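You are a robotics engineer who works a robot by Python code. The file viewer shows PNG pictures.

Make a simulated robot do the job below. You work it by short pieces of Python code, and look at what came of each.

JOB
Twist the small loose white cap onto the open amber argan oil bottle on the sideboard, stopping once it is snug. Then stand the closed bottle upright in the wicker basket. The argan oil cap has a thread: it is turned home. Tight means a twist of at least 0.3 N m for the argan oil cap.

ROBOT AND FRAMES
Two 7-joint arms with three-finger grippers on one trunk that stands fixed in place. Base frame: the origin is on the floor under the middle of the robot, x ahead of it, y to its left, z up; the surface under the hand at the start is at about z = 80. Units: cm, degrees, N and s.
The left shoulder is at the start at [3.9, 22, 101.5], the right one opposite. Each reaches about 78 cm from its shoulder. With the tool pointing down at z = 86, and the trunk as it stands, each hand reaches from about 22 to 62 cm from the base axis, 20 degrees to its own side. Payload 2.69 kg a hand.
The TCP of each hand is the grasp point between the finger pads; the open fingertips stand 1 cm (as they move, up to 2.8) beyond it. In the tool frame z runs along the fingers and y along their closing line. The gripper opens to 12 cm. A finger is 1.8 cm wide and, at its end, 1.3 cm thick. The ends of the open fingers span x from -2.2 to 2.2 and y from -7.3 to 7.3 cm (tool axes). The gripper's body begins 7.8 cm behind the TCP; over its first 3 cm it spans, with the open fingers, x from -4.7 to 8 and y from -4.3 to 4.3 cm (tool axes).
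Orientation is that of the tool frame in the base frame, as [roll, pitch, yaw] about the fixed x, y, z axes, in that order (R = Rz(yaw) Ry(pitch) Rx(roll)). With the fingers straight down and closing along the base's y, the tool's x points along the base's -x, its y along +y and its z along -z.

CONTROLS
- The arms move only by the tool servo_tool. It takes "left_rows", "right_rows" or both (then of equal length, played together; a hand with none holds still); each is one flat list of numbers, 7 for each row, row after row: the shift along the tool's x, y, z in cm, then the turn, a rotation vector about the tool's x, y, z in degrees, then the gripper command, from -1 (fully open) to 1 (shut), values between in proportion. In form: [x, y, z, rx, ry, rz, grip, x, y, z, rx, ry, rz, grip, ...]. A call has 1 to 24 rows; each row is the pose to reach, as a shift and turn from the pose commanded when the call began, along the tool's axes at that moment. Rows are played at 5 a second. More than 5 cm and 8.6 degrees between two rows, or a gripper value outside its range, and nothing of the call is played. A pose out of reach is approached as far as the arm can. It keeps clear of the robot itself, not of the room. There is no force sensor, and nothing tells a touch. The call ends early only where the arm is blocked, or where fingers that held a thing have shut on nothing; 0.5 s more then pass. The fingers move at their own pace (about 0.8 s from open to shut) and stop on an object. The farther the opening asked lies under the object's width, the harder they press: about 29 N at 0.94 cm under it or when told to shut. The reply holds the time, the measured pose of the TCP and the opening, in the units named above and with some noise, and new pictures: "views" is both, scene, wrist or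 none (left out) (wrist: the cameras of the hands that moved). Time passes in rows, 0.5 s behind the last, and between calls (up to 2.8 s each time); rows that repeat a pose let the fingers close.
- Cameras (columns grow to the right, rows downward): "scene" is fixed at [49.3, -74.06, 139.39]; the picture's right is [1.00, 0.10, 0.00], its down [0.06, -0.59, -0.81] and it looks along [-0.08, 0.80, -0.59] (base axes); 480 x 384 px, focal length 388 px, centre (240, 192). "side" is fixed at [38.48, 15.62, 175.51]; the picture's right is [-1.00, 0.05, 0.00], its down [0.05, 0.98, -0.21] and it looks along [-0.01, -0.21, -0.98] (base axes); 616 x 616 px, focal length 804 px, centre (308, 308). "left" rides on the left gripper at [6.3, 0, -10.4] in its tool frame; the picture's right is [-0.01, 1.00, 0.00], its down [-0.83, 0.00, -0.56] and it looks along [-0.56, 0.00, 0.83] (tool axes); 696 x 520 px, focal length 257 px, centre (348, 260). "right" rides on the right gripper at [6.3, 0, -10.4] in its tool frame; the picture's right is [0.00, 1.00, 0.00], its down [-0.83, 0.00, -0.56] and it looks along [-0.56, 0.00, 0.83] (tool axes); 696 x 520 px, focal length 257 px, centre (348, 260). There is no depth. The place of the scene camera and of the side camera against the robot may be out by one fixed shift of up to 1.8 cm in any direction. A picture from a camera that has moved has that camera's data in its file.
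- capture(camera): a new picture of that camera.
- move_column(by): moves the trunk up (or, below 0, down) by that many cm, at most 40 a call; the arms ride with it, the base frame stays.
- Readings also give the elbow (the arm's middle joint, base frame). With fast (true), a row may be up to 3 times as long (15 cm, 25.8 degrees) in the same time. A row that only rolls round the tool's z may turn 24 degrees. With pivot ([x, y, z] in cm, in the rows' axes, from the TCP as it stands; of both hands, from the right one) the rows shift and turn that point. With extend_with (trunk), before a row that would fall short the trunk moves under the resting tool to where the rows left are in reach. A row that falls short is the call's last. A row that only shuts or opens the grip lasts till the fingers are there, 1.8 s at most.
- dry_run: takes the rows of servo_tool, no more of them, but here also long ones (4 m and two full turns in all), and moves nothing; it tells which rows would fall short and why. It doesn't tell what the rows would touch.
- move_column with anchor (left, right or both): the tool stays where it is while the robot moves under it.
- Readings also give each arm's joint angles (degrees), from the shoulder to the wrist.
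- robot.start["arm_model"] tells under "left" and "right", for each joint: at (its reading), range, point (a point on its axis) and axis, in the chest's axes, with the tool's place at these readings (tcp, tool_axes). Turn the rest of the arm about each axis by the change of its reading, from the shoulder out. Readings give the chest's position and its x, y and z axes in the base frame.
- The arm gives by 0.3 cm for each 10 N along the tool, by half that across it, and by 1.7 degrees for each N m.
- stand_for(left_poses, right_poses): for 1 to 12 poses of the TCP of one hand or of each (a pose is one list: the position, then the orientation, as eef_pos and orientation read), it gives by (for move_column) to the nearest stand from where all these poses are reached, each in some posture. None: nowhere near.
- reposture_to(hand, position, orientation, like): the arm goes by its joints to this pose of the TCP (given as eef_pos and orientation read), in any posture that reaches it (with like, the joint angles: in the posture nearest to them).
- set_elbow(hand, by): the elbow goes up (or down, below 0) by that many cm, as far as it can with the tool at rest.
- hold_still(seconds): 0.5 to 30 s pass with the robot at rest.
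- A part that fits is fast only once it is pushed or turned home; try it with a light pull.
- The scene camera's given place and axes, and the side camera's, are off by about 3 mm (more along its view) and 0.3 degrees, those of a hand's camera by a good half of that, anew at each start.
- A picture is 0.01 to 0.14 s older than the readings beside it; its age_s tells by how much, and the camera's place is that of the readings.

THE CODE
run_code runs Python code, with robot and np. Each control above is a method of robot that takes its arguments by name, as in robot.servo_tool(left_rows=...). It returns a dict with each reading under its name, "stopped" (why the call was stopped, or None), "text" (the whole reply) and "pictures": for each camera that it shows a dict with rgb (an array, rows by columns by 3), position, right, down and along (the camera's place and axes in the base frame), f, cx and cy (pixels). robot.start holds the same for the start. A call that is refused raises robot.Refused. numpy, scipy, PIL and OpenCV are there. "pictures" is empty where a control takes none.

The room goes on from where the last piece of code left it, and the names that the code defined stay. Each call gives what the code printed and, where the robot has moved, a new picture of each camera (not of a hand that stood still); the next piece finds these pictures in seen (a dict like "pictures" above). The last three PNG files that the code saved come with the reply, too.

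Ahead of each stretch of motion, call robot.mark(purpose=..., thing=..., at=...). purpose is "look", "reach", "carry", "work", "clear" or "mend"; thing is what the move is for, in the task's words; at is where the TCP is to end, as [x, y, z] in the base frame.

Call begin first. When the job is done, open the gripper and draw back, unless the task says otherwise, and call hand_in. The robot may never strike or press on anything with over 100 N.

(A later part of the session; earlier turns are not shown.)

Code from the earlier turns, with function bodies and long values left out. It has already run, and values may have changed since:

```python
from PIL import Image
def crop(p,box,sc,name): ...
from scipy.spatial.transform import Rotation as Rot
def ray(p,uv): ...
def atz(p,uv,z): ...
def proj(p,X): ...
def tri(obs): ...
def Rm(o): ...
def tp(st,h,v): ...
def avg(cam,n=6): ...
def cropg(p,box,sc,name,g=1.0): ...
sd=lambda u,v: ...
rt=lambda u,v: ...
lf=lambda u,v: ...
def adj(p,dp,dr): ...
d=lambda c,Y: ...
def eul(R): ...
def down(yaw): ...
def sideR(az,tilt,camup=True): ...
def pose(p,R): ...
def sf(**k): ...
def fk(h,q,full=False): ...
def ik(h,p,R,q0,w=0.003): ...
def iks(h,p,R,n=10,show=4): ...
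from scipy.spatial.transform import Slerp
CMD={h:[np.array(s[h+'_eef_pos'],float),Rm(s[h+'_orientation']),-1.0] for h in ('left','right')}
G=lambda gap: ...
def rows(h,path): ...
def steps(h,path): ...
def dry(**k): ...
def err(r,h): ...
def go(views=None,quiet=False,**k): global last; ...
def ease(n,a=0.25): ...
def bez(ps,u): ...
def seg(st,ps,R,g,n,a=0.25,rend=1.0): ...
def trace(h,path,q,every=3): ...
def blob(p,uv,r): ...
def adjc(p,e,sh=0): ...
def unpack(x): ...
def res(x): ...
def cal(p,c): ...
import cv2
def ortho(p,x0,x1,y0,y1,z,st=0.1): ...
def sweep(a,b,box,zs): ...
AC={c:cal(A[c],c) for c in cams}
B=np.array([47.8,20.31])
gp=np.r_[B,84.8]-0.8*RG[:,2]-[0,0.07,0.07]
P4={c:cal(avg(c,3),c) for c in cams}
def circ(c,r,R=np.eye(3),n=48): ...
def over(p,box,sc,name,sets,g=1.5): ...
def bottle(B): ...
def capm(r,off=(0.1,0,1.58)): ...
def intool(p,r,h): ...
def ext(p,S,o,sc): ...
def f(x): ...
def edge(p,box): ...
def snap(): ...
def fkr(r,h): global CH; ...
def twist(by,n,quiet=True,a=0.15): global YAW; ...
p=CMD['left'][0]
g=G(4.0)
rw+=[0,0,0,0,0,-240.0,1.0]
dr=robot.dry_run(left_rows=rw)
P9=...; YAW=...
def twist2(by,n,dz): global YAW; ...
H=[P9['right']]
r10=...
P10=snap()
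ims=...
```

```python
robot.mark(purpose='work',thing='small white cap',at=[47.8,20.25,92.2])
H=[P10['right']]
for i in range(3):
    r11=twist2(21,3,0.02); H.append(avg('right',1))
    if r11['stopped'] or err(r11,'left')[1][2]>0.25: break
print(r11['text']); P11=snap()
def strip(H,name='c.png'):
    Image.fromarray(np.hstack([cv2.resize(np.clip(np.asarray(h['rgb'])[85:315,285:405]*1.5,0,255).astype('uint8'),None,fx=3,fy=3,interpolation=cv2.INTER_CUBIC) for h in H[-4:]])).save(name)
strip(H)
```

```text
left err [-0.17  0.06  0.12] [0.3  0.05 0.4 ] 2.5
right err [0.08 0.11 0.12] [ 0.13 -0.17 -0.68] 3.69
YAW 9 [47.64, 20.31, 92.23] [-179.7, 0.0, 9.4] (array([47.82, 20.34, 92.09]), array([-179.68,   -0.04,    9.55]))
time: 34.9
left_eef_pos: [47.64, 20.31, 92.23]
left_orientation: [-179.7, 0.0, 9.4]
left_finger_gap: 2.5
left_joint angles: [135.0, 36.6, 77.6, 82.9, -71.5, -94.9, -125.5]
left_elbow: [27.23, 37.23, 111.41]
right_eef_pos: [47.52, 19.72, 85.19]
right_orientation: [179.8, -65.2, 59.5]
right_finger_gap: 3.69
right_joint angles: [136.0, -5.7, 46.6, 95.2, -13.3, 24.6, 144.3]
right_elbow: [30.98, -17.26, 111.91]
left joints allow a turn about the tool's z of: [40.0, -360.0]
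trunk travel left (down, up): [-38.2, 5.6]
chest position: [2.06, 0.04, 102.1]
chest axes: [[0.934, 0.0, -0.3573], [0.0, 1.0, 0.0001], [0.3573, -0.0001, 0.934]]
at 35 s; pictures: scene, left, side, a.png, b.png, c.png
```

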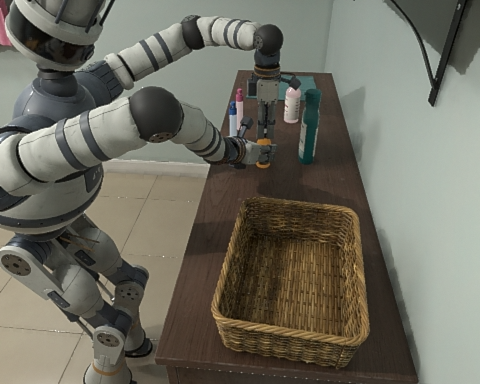

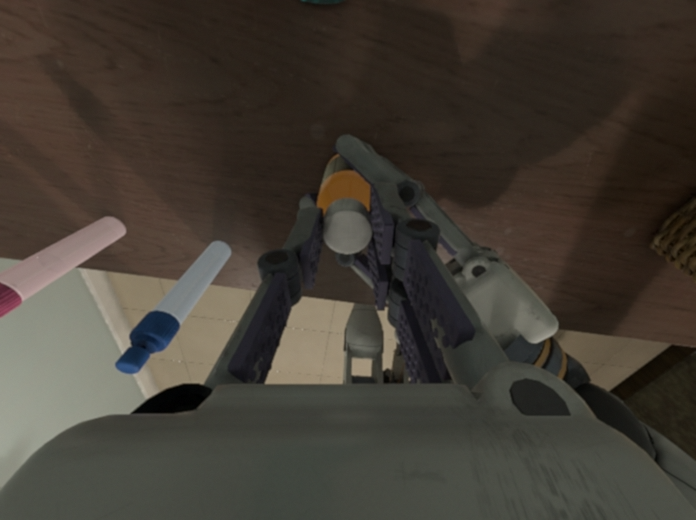

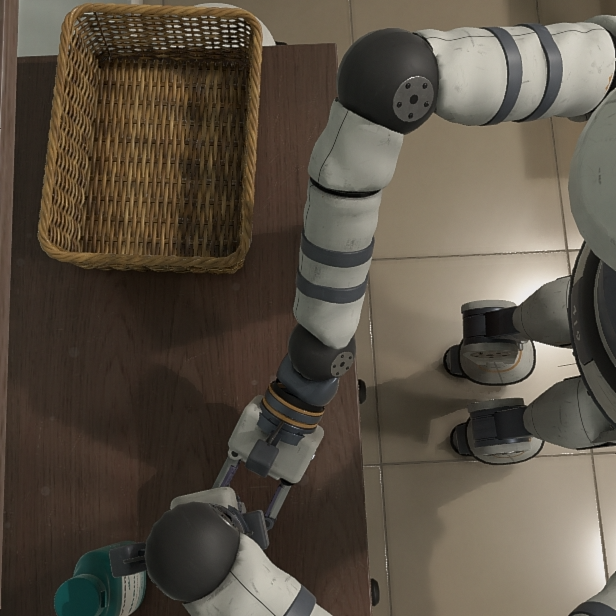

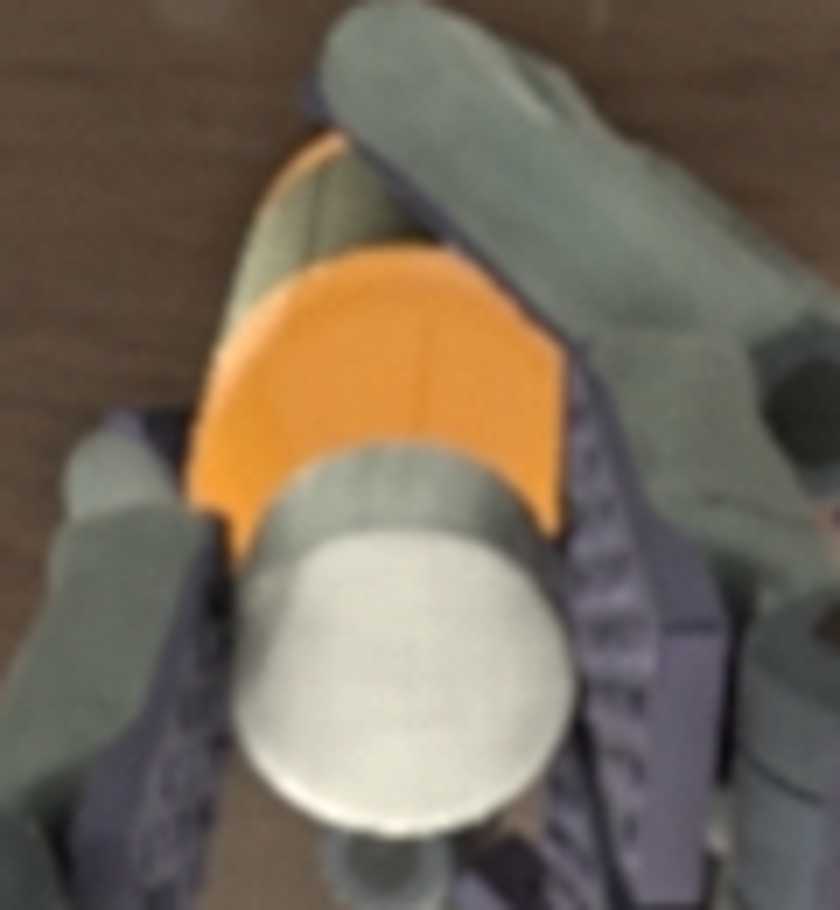

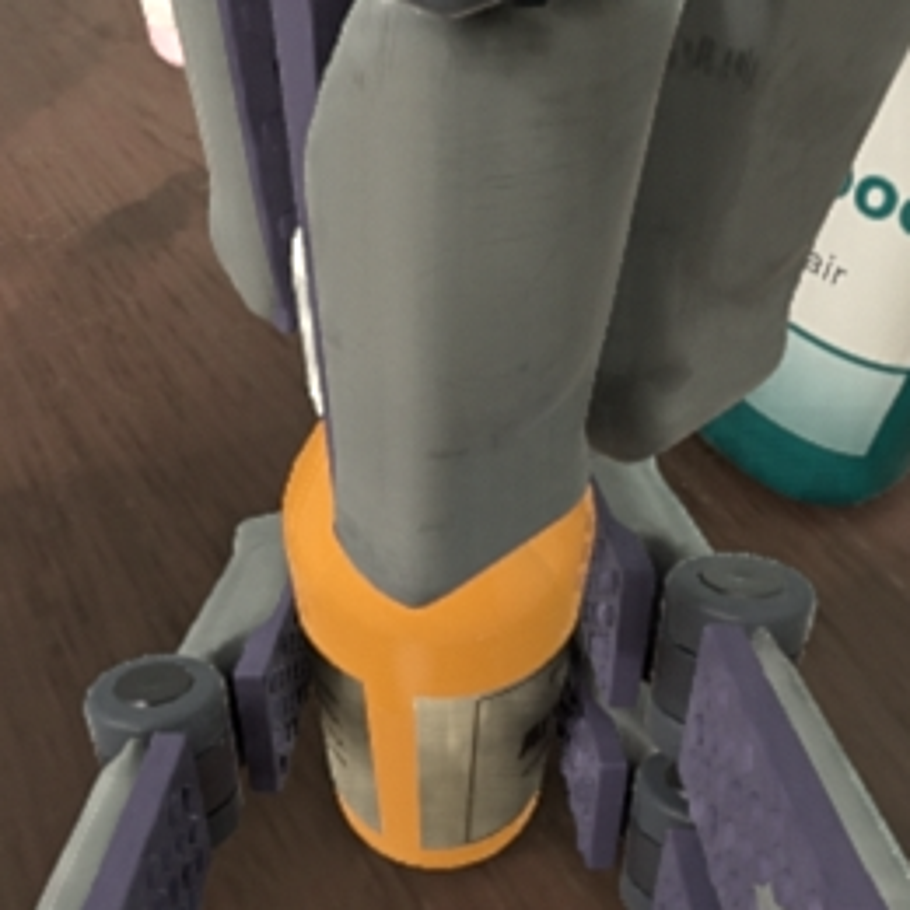

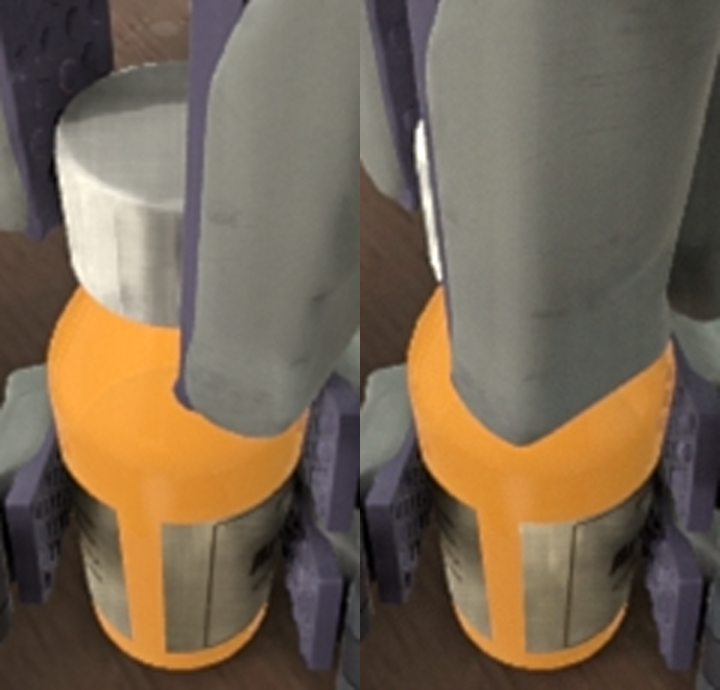

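```python
robot.mark(purpose='work',thing='small white cap',at=[47.8,20.25,92.2])
r12=twist2(10,3,0.0); print(r12['text']); P12=snap(); H.append(P12['right']); strip(H)
```

```text
left err [0.04 0.06 0.07] [0.2 0.2 0.6] 2.5
right err [0.06 0.12 0.12] [ 0.11 -0.21 -0.97] 3.69
YAW -1 [47.85, 20.31, 92.18] [-179.8, 0.2, -0.4] (array([47.89, 20.37, 92.1 ]), array([-179.85,    0.15,   -0.26]))
time: 35.8
left_eef_pos: [47.85, 20.31, 92.18]
left_orientation: [-179.8, 0.2, -0.4]
left_finger_gap: 2.5
left_joint angles: [134.8, 36.6, 77.9, 82.6, -71.5, -95.1, -135.5]
left_elbow: [27.05, 37.02, 111.15]
right_eef_pos: [47.5, 19.73, 85.19]
right_orientation: [179.7, -65.2, 59.3]
right_finger_gap: 3.69
right_joint angles: [136.3, -6.0, 46.5, 95.4, -12.9, 24.9, 144.3]
right_elbow: [30.62, -16.82, 111.99]
left joints allow a turn about the tool's z of: [30.0, -360.0]
trunk travel left (down, up): [-38.2, 5.6]
chest position: [2.09, 0.05, 102.09]
chest axes: [[0.9339, 0.0, -0.3576], [0.0, 1.0, 0.0], [0.3576, 0.0, 0.9339]]
at 36 s; pictures: scene, left, side, a.png, b.png, c.png
```

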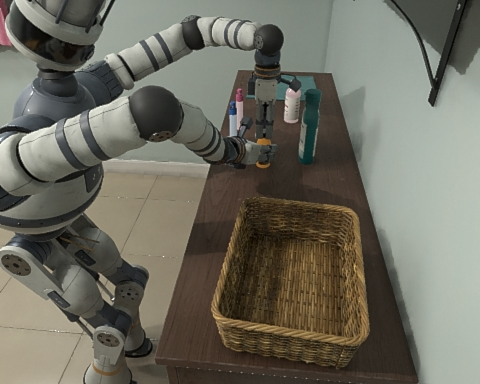

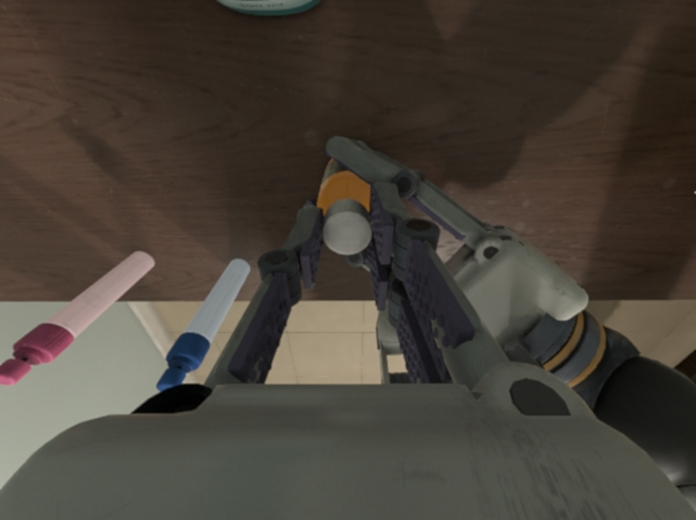

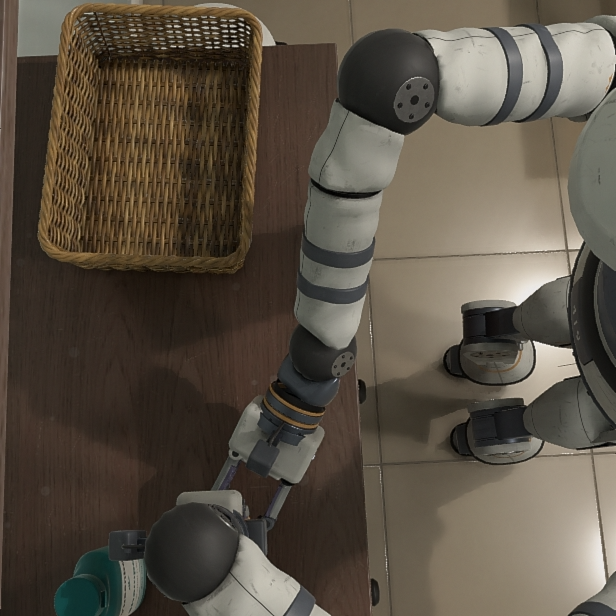

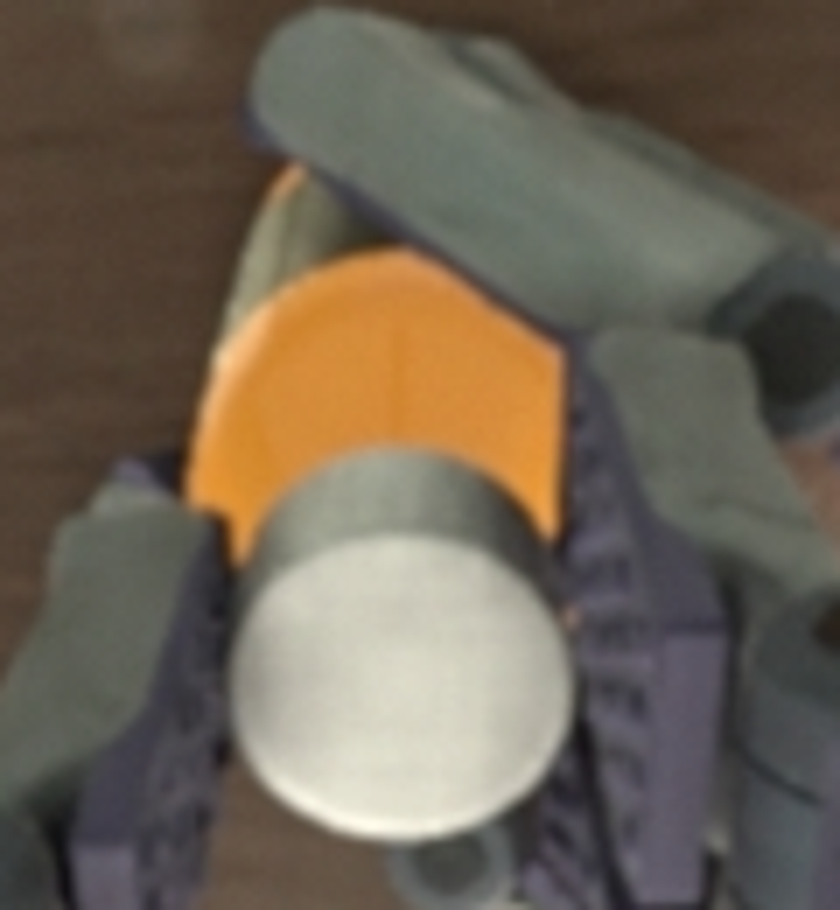

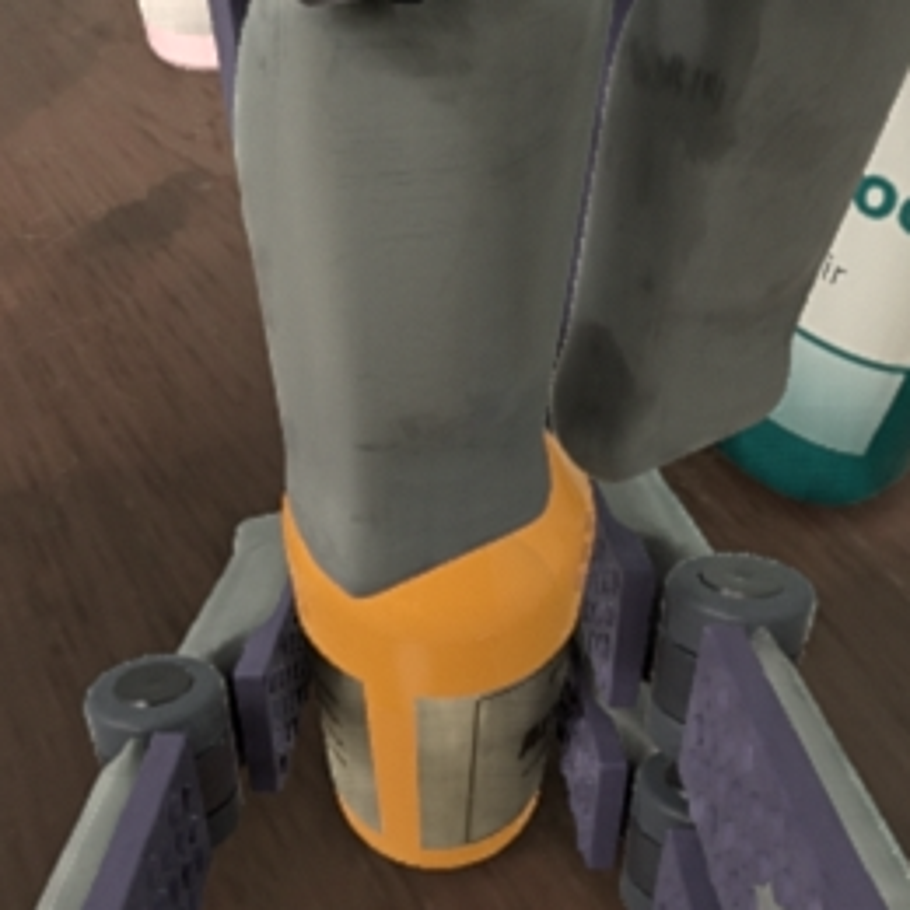

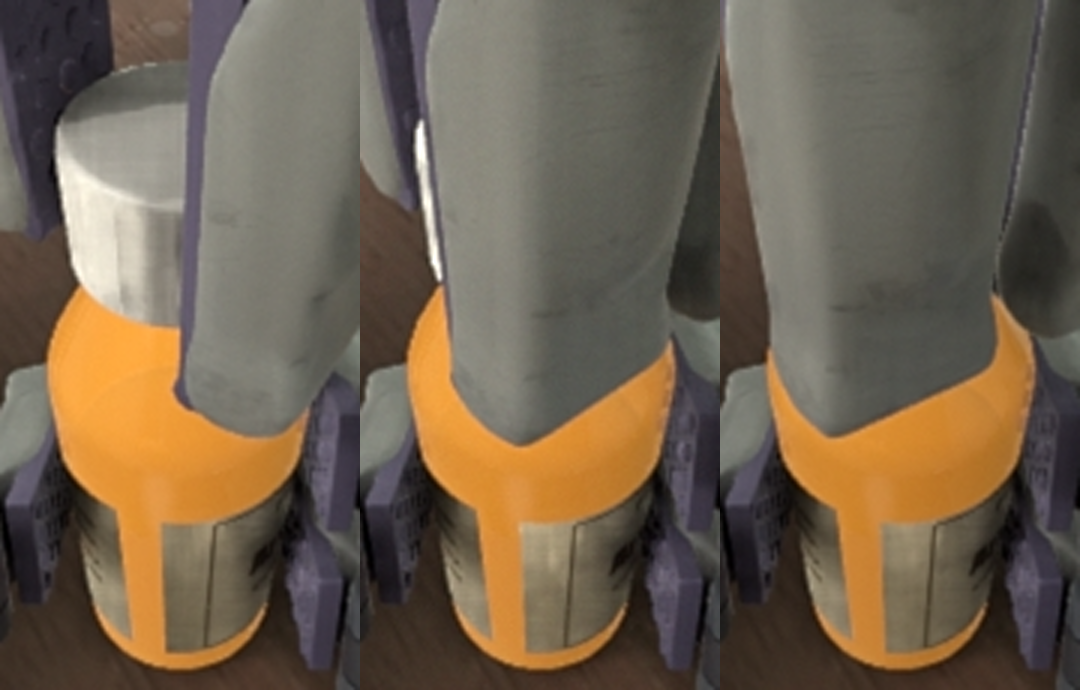

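```python
robot.mark(purpose='work',thing='small white cap',at=[47.8,20.25,92.6])
r13=go(left=seg(CMD['left'],[CMD['left'][0]+[0,0,0.5]],CMD['left'][1],1.0,2)); P13=snap()
print(fkr(r12,'left'),fkr(r13,'left'),fkr(r12,'right'),fkr(r13,'right'))
```

```text
time: 36.4
left_eef_pos: [48.0, 20.38, 92.36]
left_orientation: [-179.8, 0.1, -0.4]
left_finger_gap: 2.5
left_joint angles: [135.1, 36.4, 77.8, 82.4, -71.3, -95.3, -135.6]
left_elbow: [27.18, 37.15, 111.37]
right_eef_pos: [47.52, 19.77, 85.58]
right_orientation: [179.5, -65.3, 59.5]
right_finger_gap: 3.69
right_joint angles: [136.5, -5.9, 46.6, 95.4, -12.9, 24.8, 144.3]
right_elbow: [31.0, -16.99, 112.15]
left joints allow a turn about the tool's z of: [30.0, -360.0]
trunk travel left (down, up): [-38.2, 5.6]
chest position: [2.09, 0.05, 102.1]
chest axes: [[0.9339, 0.0, -0.3576], [0.0, 1.0, 0.0], [0.3576, 0.0, 0.9339]]
stopped None
left err [ 0.19  0.13 -0.25] [0.2 0.1 0.6] 2.5
right err [0.08 0.16 0.51] [ 0.15 -0.33 -0.95] 3.69
(array([47.89, 20.37, 92.1 ]), array([-179.85,    0.15,   -0.26])) (array([47.88, 20.33, 92.32]), array([-179.75,    0.16,   -0.34])) (array([47.48, 19.78, 85.09]), array([179.79, -65.17,  59.17])) (array([47.54, 19.78, 85.31]), array([179.62, -65.3 ,  59.33]))
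at 36 s; pictures: scene, side, a.png, b.png, c.png
```

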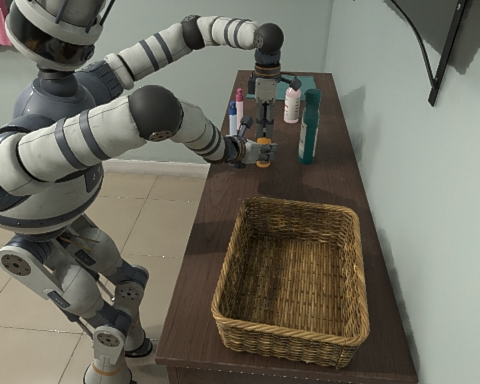

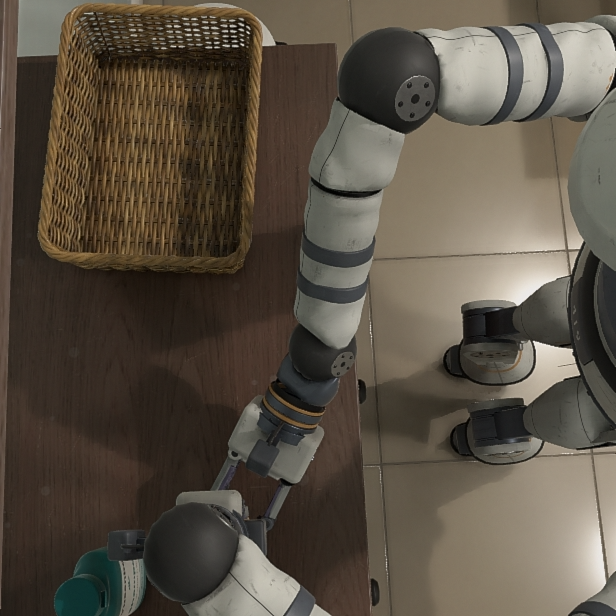

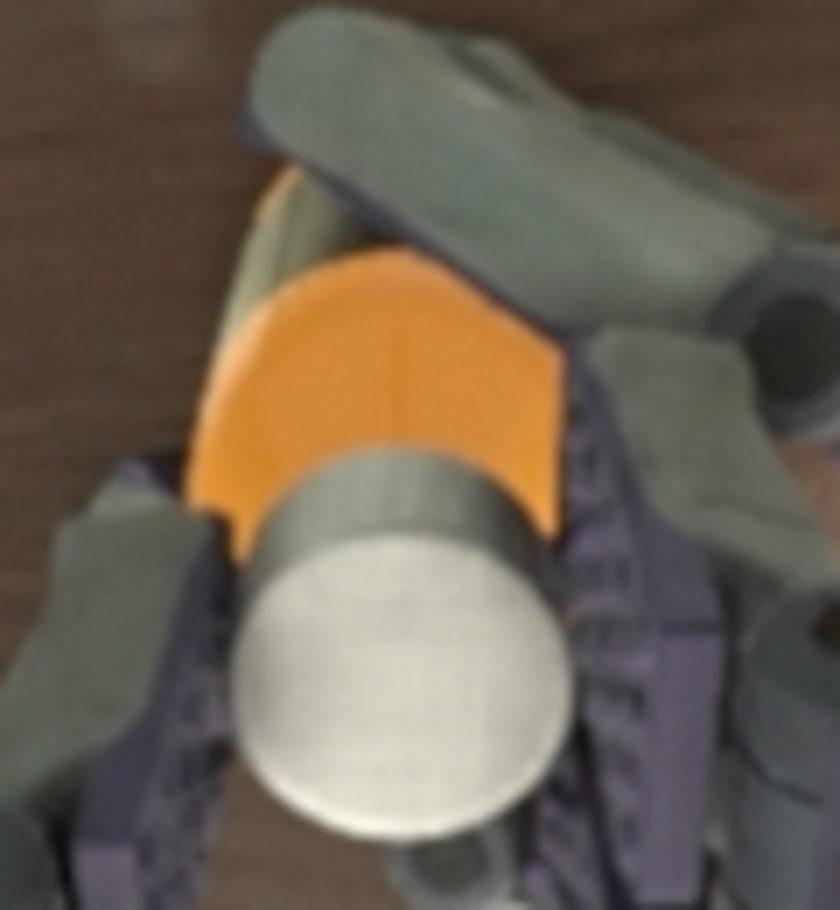

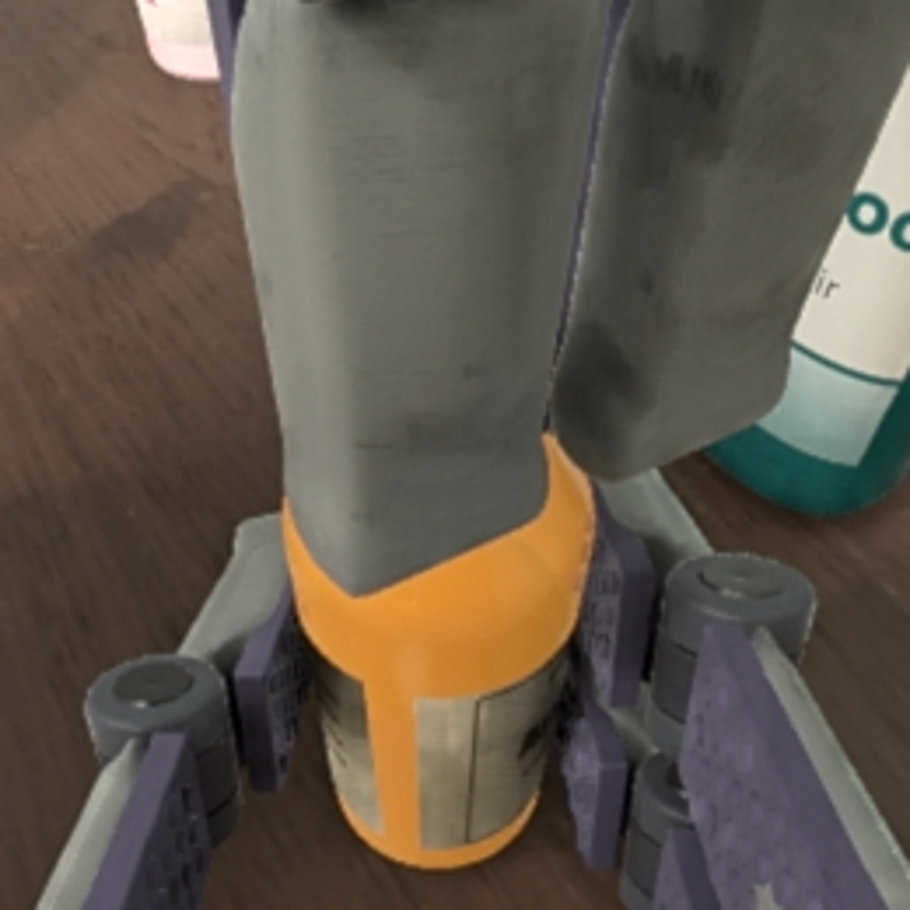

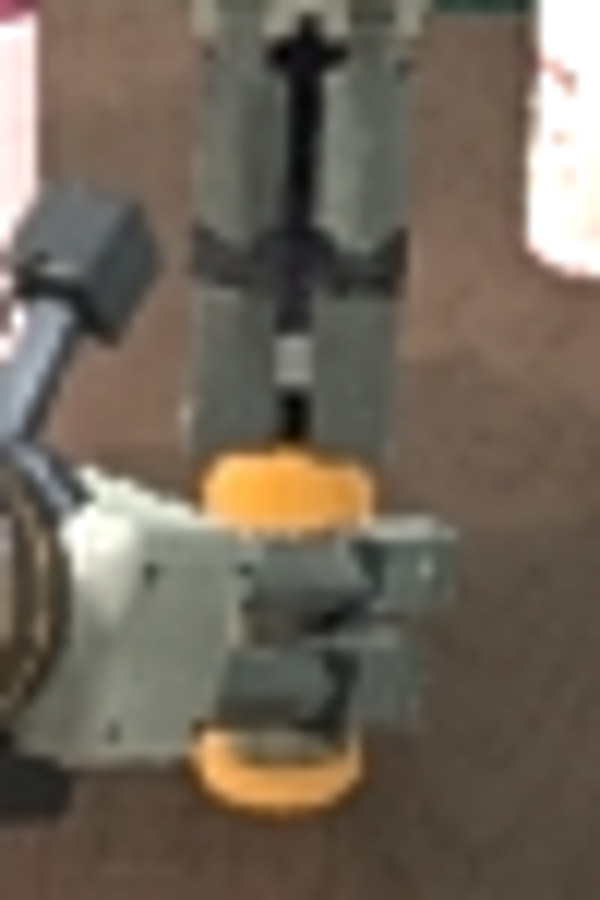

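```python
from scipy.spatial import cKDTree
def rrect(a,b,r,z):
    out=[]
    for sx,sy,a0 in ((1,1,0),(-1,1,90),(-1,-1,180),(1,-1,270)):
        t=np.radians(np.linspace(a0,a0+90,14)); out+=list(np.c_[sx*(a-r)+r*np.cos(t),sy*(b-r)+r*np.sin(t)])
    for sg_ in (1,-1):
        out+=[(sg_*a,y) for y in np.arange(-b+r,b-r,.3)]+[(x,sg_*b) for x in np.arange(-a+r,a-r,.3)]
    c,s_=np.cos(np.radians(-4.7)),np.sin(np.radians(-4.7)); o=np.array(out)@np.array([[c,s_],[-s_,c]])+[55.1,-24.5]
    return np.c_[o,np.full(len(o),z)]
RIM=rrect(11.3,15.35,3,89.15)
WALL=np.vstack([rrect(9.7+1.6*u,13.7+1.65*u,3,80.5+8.65*u) for u in np.linspace(0,1,14)])
def sdbox(Q,lo,hi): return np.linalg.norm(np.maximum(0,np.maximum(np.array(lo)-Q,Q-np.array(hi))),axis=1)
def sdcap(Q,a,b,r):
    a,b=np.array(a,float),np.array(b,float); t=np.clip((Q-a)@(b-a)/((b-a)@(b-a)),0,1); return np.linalg.norm(Q-a-t[:,None]*(b-a),axis=1)-r
def clear(p,R,gap,elb=None):
    Q=(WALL-p)@R
    d={'fing':sdbox(Q,[-2.3,-gap/2-1.4,-1],[2.3,gap/2+1.4,2.8]),'kn':sdbox(Q,[-2.3,-gap/2-2.2,-7.8],[2.3,gap/2+2.2,-1]),'body':sdbox(Q,[-3,-4.3,-14],[3,4.3,-7.8]),'box':sdbox(Q,[-4.7,-2.2,-14.2],[0,2.2,-9]),'wr':sdcap(Q,[0,0,-14],[0,0,-22],3.6)}
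    b=p+0.8*R[:,2]; d['bot']=sdcap(WALL,b-[0,0,3.7],b+[0,0,5],2.0)
    if elb is not None: d['arm']=sdcap(WALL,p-22*R[:,2],elb,4)
    return {k:round(float(v.min()-0.65),1) for k,v in d.items()}
for xy in ((58,-20),(59,-18.5),(59.5,-18)):
    for az in (50,55,60,68):
        R=sideR(az,25); p=np.r_[xy,85.35]-0.8*R[:,2]; print(xy,az,clear(p,R,6,[24,-43,104]))
over(AC['side'],(20,0,290,300),3,'a.png',[(RIM,(255,0,0)),(rrect(9.3,13.3,2.5,80.5),(0,255,0))])
over(AC['scene'],(195,180,390,380),4,'b.png',[(RIM,(255,0,0)),(rrect(9.3,13.3,2.5,80.5),(0,255,0))])
over(AC['right'],(120,180,380,360),3.5,'c.png',[(RIM,(255,0,0)),(rrect(9.3,13.3,2.5,80.5),(0,255,0))])
```

```text
(58, -20) 50 {'fing': 2.4, 'kn': 3.4, 'body': 1.1, 'box': 2.0, 'wr': 1.5, 'bot': 4.6, 'arm': 1.5}
(58, -20) 55 {'fing': 2.4, 'kn': 3.7, 'body': 2.0, 'box': 3.0, 'wr': 1.9, 'bot': 4.6, 'arm': 1.6}
(58, -20) 60 {'fing': 2.4, 'kn': 3.5, 'body': 2.9, 'box': 4.0, 'wr': 1.6, 'bot': 4.6, 'arm': 1.4}
(58, -20) 68 {'fing': 2.4, 'kn': 2.9, 'body': 4.0, 'box': 3.5, 'wr': 1.1, 'bot': 4.6, 'arm': 1.2}
(59, -18.5) 50 {'fing': 1.6, 'kn': 3.2, 'body': 2.0, 'box': 2.9, 'wr': 2.0, 'bot': 3.8, 'arm': 1.8}
(59, -18.5) 55 {'fing': 1.6, 'kn': 2.9, 'body': 2.8, 'box': 3.9, 'wr': 2.7, 'bot': 3.8, 'arm': 2.3}
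(59, -18.5) 60 {'fing': 1.6, 'kn': 2.6, 'body': 3.8, 'box': 5.0, 'wr': 2.3, 'bot': 3.8, 'arm': 1.9}
(59, -18.5) 68 {'fing': 1.5, 'kn': 2.1, 'body': 5.2, 'box': 5.0, 'wr': 1.8, 'bot': 3.8, 'arm': 1.5}
(59.5, -18) 50 {'fing': 1.1, 'kn': 2.7, 'body': 2.4, 'box': 3.3, 'wr': 2.3, 'bot': 3.3, 'arm': 2.0}
(59.5, -18) 55 {'fing': 1.1, 'kn': 2.4, 'body': 3.3, 'box': 4.3, 'wr': 3.0, 'bot': 3.3, 'arm': 2.5}
(59.5, -18) 60 {'fing': 1.1, 'kn': 2.2, 'body': 4.2, 'box': 5.4, 'wr': 2.6, 'bot': 3.3, 'arm': 2.2}
(59.5, -18) 68 {'fing': 1.1, 'kn': 1.6, 'body': 4.8, 'box': 5.6, 'wr': 2.1, 'bot': 3.3, 'arm': 1.7}
at 36 s; pictures: a.png, b.png, c.png
```

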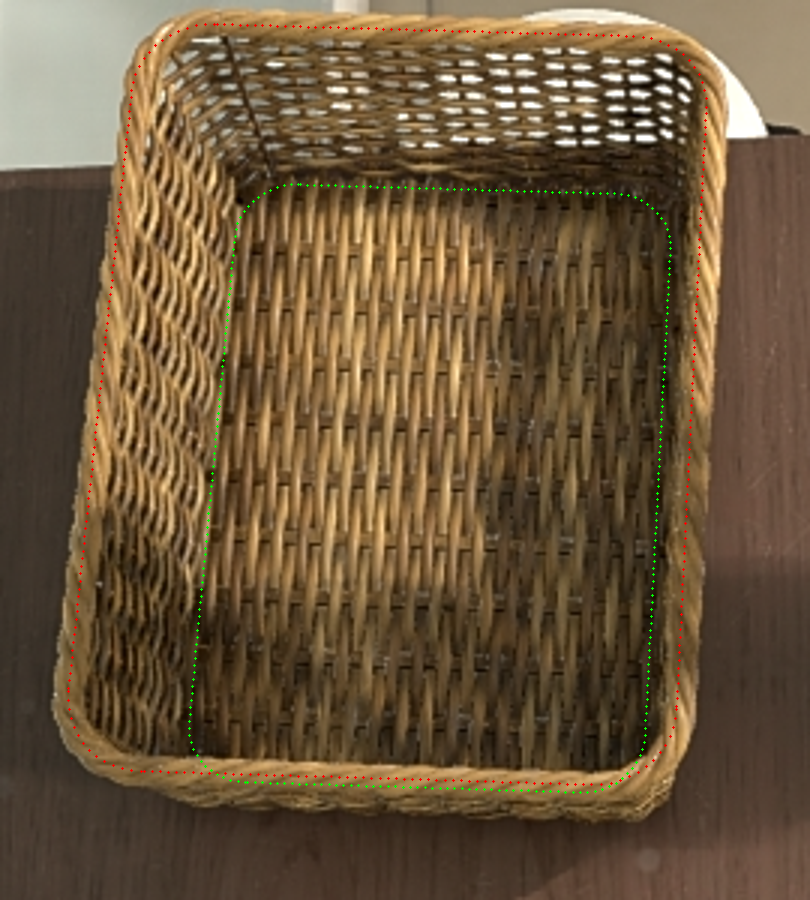

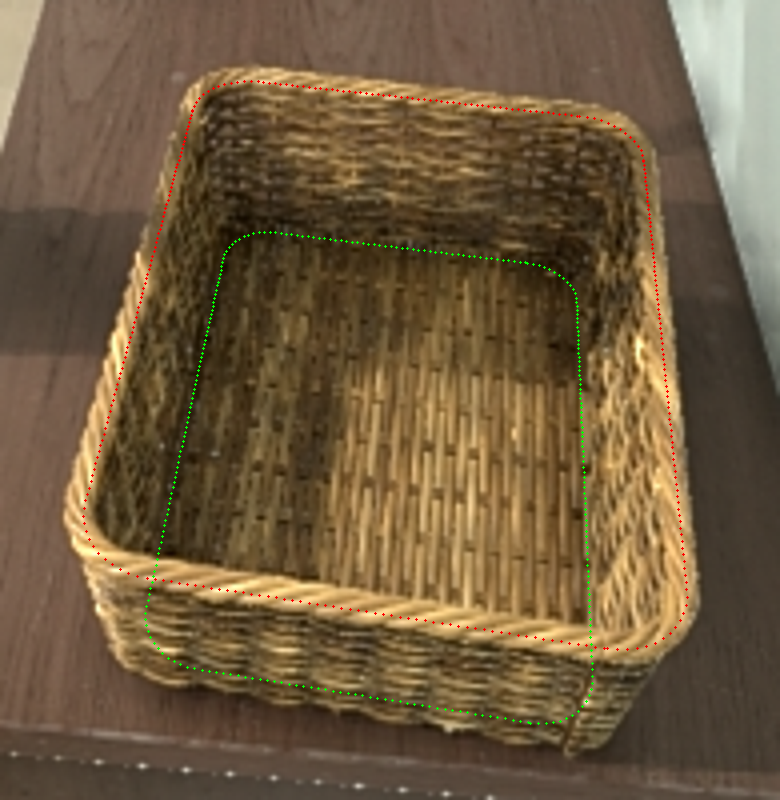

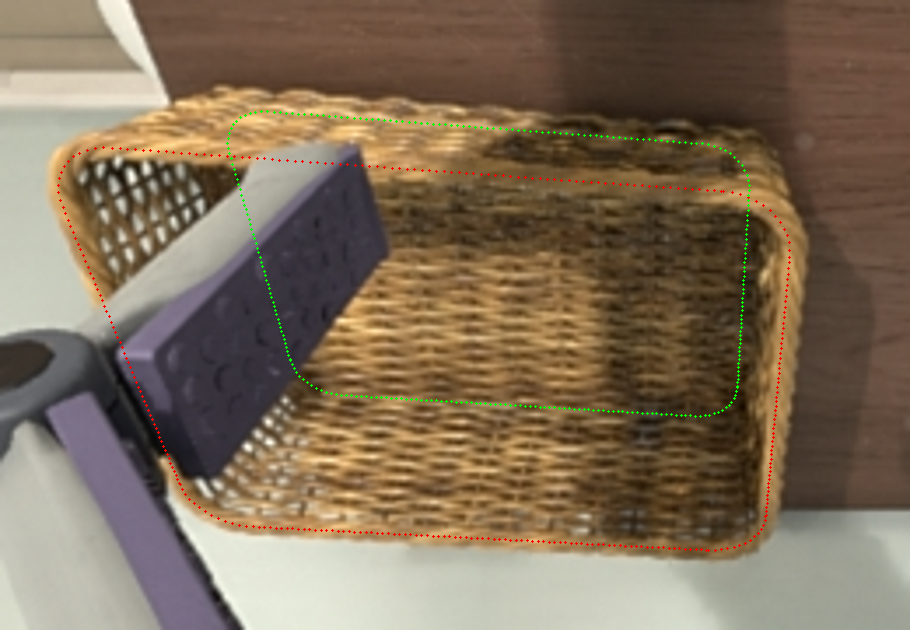

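```python
p=CMD['left'][0]; st=(p,CMD['left'][1],G(4.4))
L4=[st]+seg(st,[p+[0,0,8],p+[0,0,11],[42,27,107]],CMD['left'][1],G(4.4),10)
dr=dry(left=L4)
if 'every row is in reach' in dr['text']:
    robot.mark(purpose='clear',thing='small white cap',at=[42,27,107])
    r14=go(left=L4); P14=snap()
RP=sideR(56,25); pp=np.array([58.5,-18.3,84.73+0.5])-0.8*RP[:,2]
def spath(st,ps,R,g,n,a=0.25):
    us=np.linspace(0,1,400); Q=np.array([bez([st[0]]+list(ps),u) for u in us]); L=np.r_[0,np.cumsum(np.linalg.norm(np.diff(Q,axis=0),axis=1))]
    sl=Slerp([0,1],Rot.from_matrix([st[1],R]))
    return [(bez([st[0]]+list(ps),np.interp(u*L[-1],L,us)),sl(min(1,u/0.8)).as_matrix(),g) for u in np.clip(ease(n,a),0,1)]
R4=spath(CMD['right'],[gp+[0,0,9],[48,6,102],[53,-8,100],pp+[0,0,19],pp+[0,0,14],pp+[0,0,1.5]],RP,1.0,24)
fkr(r14,'right'); q=r14['right_joint angles']
for p_,R_,g_ in R4:
    q,e=ik('right',p_,R_,np.array(q)); el=fk('right',q,True)[2][3]; c=clear(p_,R_,3.8,el); print(p_,q.round(),el.round(),min(c,key=c.get),min(c.values()))
dry(right=R4)
```

```text
{'left': array([2.8, 0. ])}
every row is in reach
time: 39.6
left_eef_pos: [42.01, 27.07, 107.12]
left_orientation: [-179.9, 0.0, -1.4]
left_finger_gap: 4.46
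left_joint angles: [154.0, 42.4, 78.5, 77.2, -62.5, -114.2, -143.8]
left_elbow: [21.1, 39.66, 117.03]
right_eef_pos: [47.51, 19.78, 85.26]
right_orientation: [-179.9, -65.3, 59.8]
right_finger_gap: 3.69
right_joint angles: [135.8, -5.1, 47.1, 95.2, -14.3, 23.8, 144.2]
right_elbow: [30.89, -17.64, 112.1]
left joints allow a turn about the tool's z of: [30.0, -320.0]
trunk travel left (down, up): [-38.2, 5.6]
chest position: [2.12, 0.05, 102.02]
chest axes: [[0.9332, 0.0, -0.3595], [0.0, 1.0, 0.0], [0.3595, 0.0, 0.9332]]
stopped None
left err [0.01 0.07 0.12] [ 0.1 -0.  -0.4] 4.46
right err [0.07 0.17 0.19] [ 0.28 -0.11 -0.11] 3.69
[47.44 19.61 85.33] [136.  -5.  47.  96. -14.  23. 144.] [ 31. -17. 112.] arm 10.4
[47.44 19.54 86.12] [138.  -5.  47.  96. -13.  23. 144.] [ 31. -18. 113.] arm 10.8
[47.46 19.24 87.4 ] [140.  -4.  48.  97. -13.  22. 145.] [ 30. -18. 114.] arm 11.3
[47.52 18.5  89.09] [143.  -2.  48.  99. -12.  21. 145.] [ 30. -19. 115.] arm 11.7
[47.66 17.15 91.02] [146.   1.  48. 101. -12.  19. 145.] [ 29. -20. 116.] arm 12.1
[47.94 15.09 93.03] [149.   5.  48. 104. -12.  16. 145.] [ 28. -22. 118.] body 11.5
[48.35 12.53 94.84] [151.  10.  48. 106. -13.  13. 145.] [ 27. -25. 118.] box 10.6
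[48.88  9.79 96.31] [153.  15.  48. 107. -15.  10. 144.] [ 27. -28. 119.] box 9.9
[49.5   6.94 97.52] [154.  21.  48. 108. -16.   6. 143.] [ 26. -30. 119.] box 9.2
[50.21  4.03 98.52] [154.  26.  48. 109. -18.   2. 142.] [ 25. -33. 118.] box 8.7
[51.    1.07 99.32] [154.  32.  48. 108. -19.  -3. 140.] [ 24. -35. 118.] box 9.1
[51.86 -1.9  99.97] [154.  37.  48. 106. -20.  -8. 138.] [ 23. -38. 117.] bot 7.5
[ 52.79  -4.88 100.44] [153.  41.  49. 104. -21. -13. 136.] [ 23. -40. 116.] bot 6.0
[ 53.78  -7.86 100.72] [152.  45.  51. 101. -21. -18. 133.] [ 22. -41. 114.] bot 5.1
[ 54.84 -10.84 100.74] [150.  48.  52.  98. -21. -23. 130.] [ 21. -42. 113.] bot 5.0
[ 55.95 -13.76 100.3 ] [148.  51.  54.  93. -20. -28. 126.] [ 21. -43. 112.] bot 5.5
[ 57.02 -16.4   98.99] [144.  53.  56.  89. -19. -32. 121.] [ 21. -44. 110.] bot 6.1
[ 57.73 -18.08  96.46] [139.  54.  57.  87. -18. -33. 116.] [ 21. -44. 109.] bot 6.1
[ 58.   -18.69  93.64] [134.  55.  59.  86. -17. -32. 112.] [ 22. -44. 107.] fing 4.7
[ 58.07 -18.85  91.28] [130.  55.  61.  86. -16. -31. 108.] [ 22. -45. 106.] fing 4.1
[ 58.09 -18.89  89.44] [126.  56.  62.  85. -15. -30. 105.] [ 22. -45. 105.] fing 3.7
[ 58.09 -18.9   88.12] [124.  56.  63.  85. -15. -29. 103.] [ 22. -45. 104.] body 3.3
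[ 58.09 -18.9   87.33] [122.  55.  64.  85. -14. -29. 102.] [ 22. -45. 104.] body 2.9
[ 58.09 -18.9   87.07] [122.  55.  64.  85. -14. -29. 102.] [ 22. -45. 104.] body 2.8
{'right': array([3.2, 0.3])}
every row is in reach
at 40 s; pictures: scene, left, side, a.png, b.png, c.png
```

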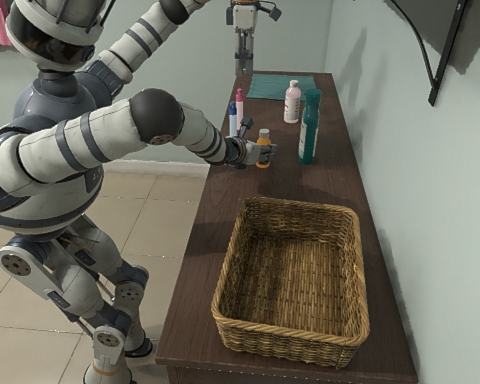

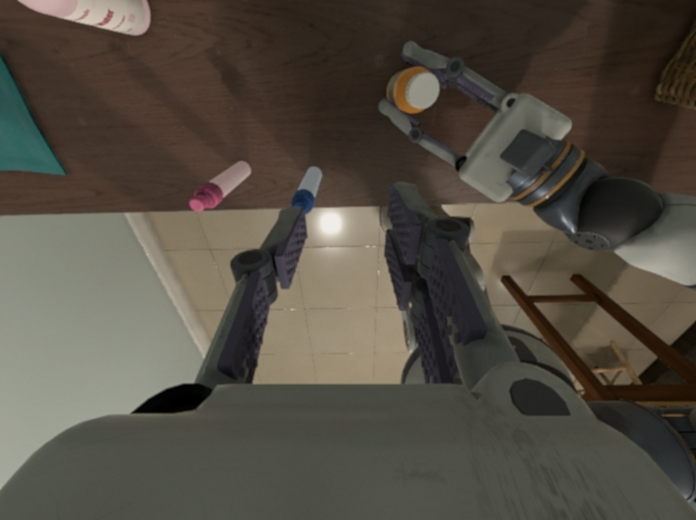

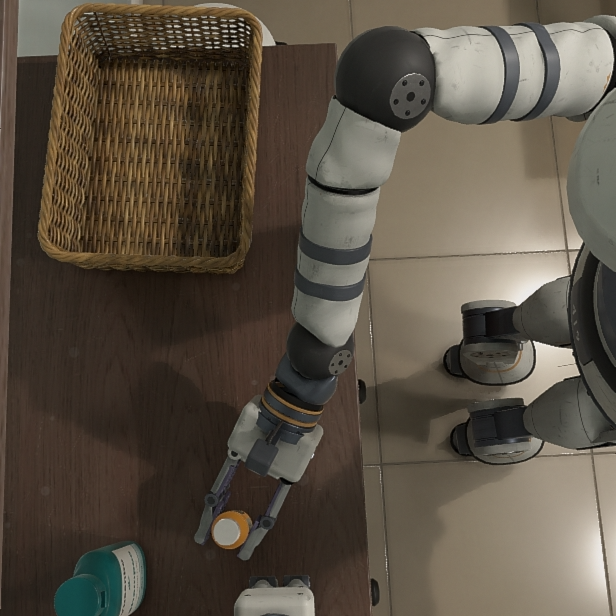

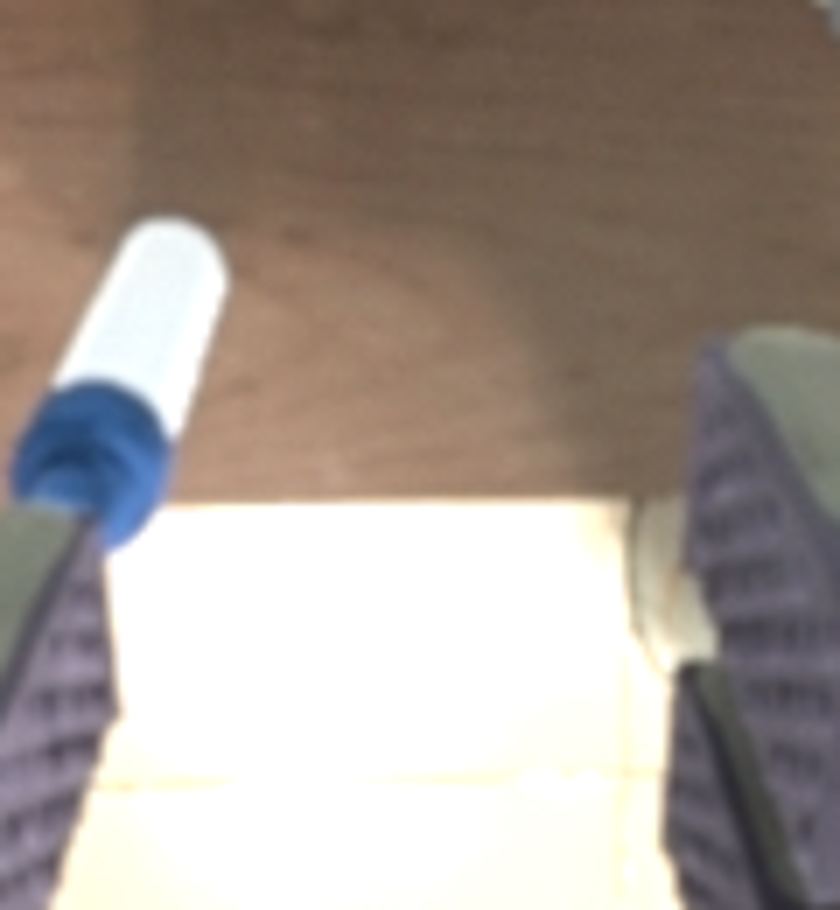

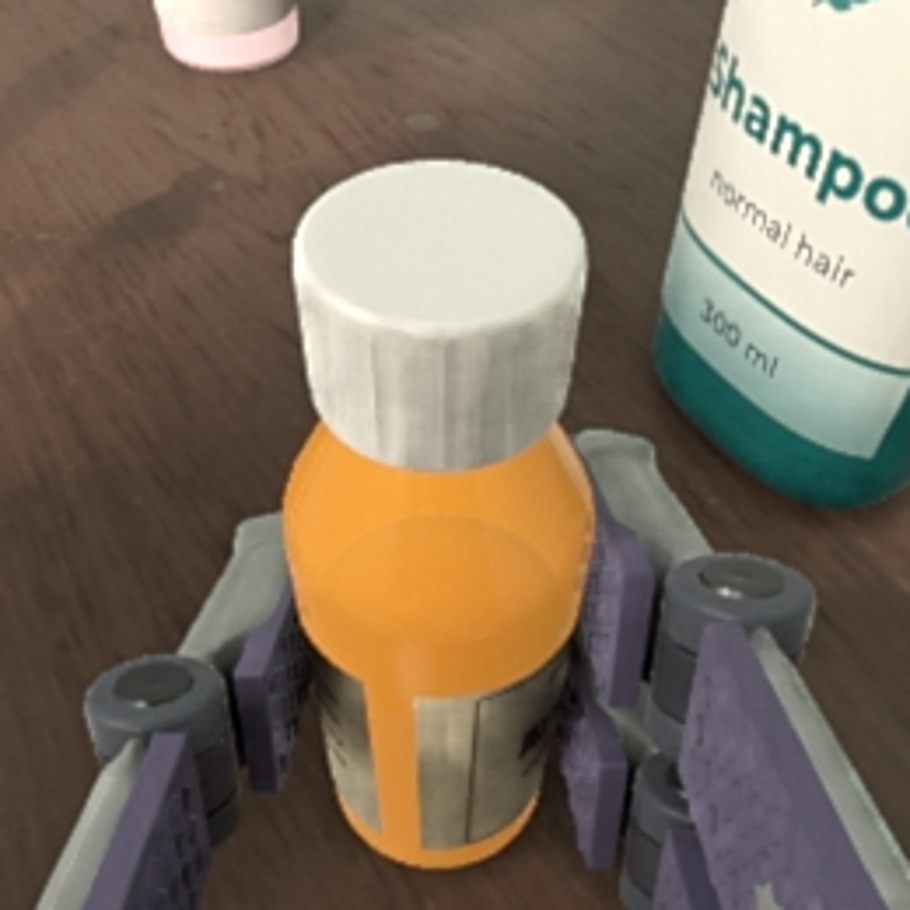

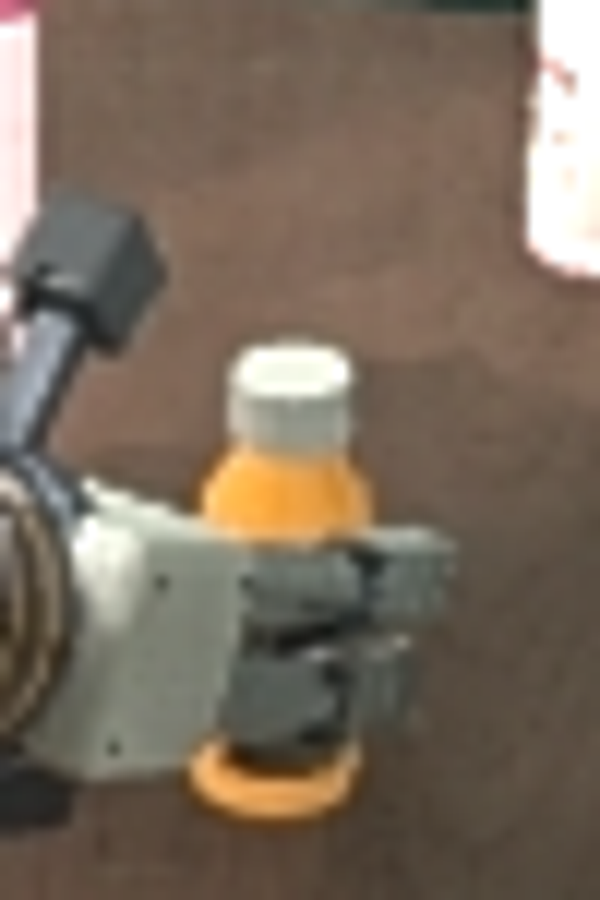

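```python
robot.mark(purpose='carry',thing='closed argan oil bottle',at=[float(v) for v in pp])
r15=go(right=R4)
P15={c:cal(avg(c,2),c) for c in ('right','scene','side')}
over(P15['scene'],(170,160,390,380),4,'a.png',[(RIM,(255,0,0))])
over(P15['side'],(20,0,330,300),3,'b.png',[(RIM,(255,0,0))])
for box in ((48,53,-19,-13),(60,63.5,-29,-24),(55.5,57.5,-22.5,-20.5)):
    print(box,sweep(AC['side'],P15['right'],box,np.arange(79.5,82,.05)))
```

```text
time: 44.7
left_eef_pos: [41.99, 27.1, 107.13]
left_orientation: [-179.9, 0.0, -1.4]
left_finger_gap: 4.46
left_joint angles: [153.7, 42.5, 78.4, 77.4, -62.5, -114.1, -143.8]
left_elbow: [21.46, 39.79, 116.95]
right_eef_pos: [58.22, -18.82, 87.17]
right_orientation: [-179.7, -65.1, 55.8]
right_finger_gap: 3.69
right_joint angles: [120.1, 55.3, 65.6, 84.0, -15.5, -29.1, 102.3]
right_elbow: [22.62, -44.18, 103.46]
right joints allow a turn about the tool's z of: [120.0, -300.0]
trunk travel left (down, up): [-38.2, 5.6]
chest position: [1.92, 0.05, 102.18]
chest axes: [[0.9344, 0.0, -0.3563], [0.0, 1.0, 0.0], [0.3563, 0.0, 0.9344]]
stopped None
left err [-0.01  0.1   0.13] [ 0.1 -0.  -0.4] 4.46
right err [0.13 0.08 0.1 ] [0.15 0.05 0.07] 3.69
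(48, 53, -19, -13) (np.float64(80.7), np.float64(0.21))
(60, 63.5, -29, -24) (np.float64(80.7), np.float64(0.01))
(55.5, 57.5, -22.5, -20.5) (np.float64(80.7), np.float64(0.81))
at 45 s; pictures: scene, right, side, a.png, b.png
```

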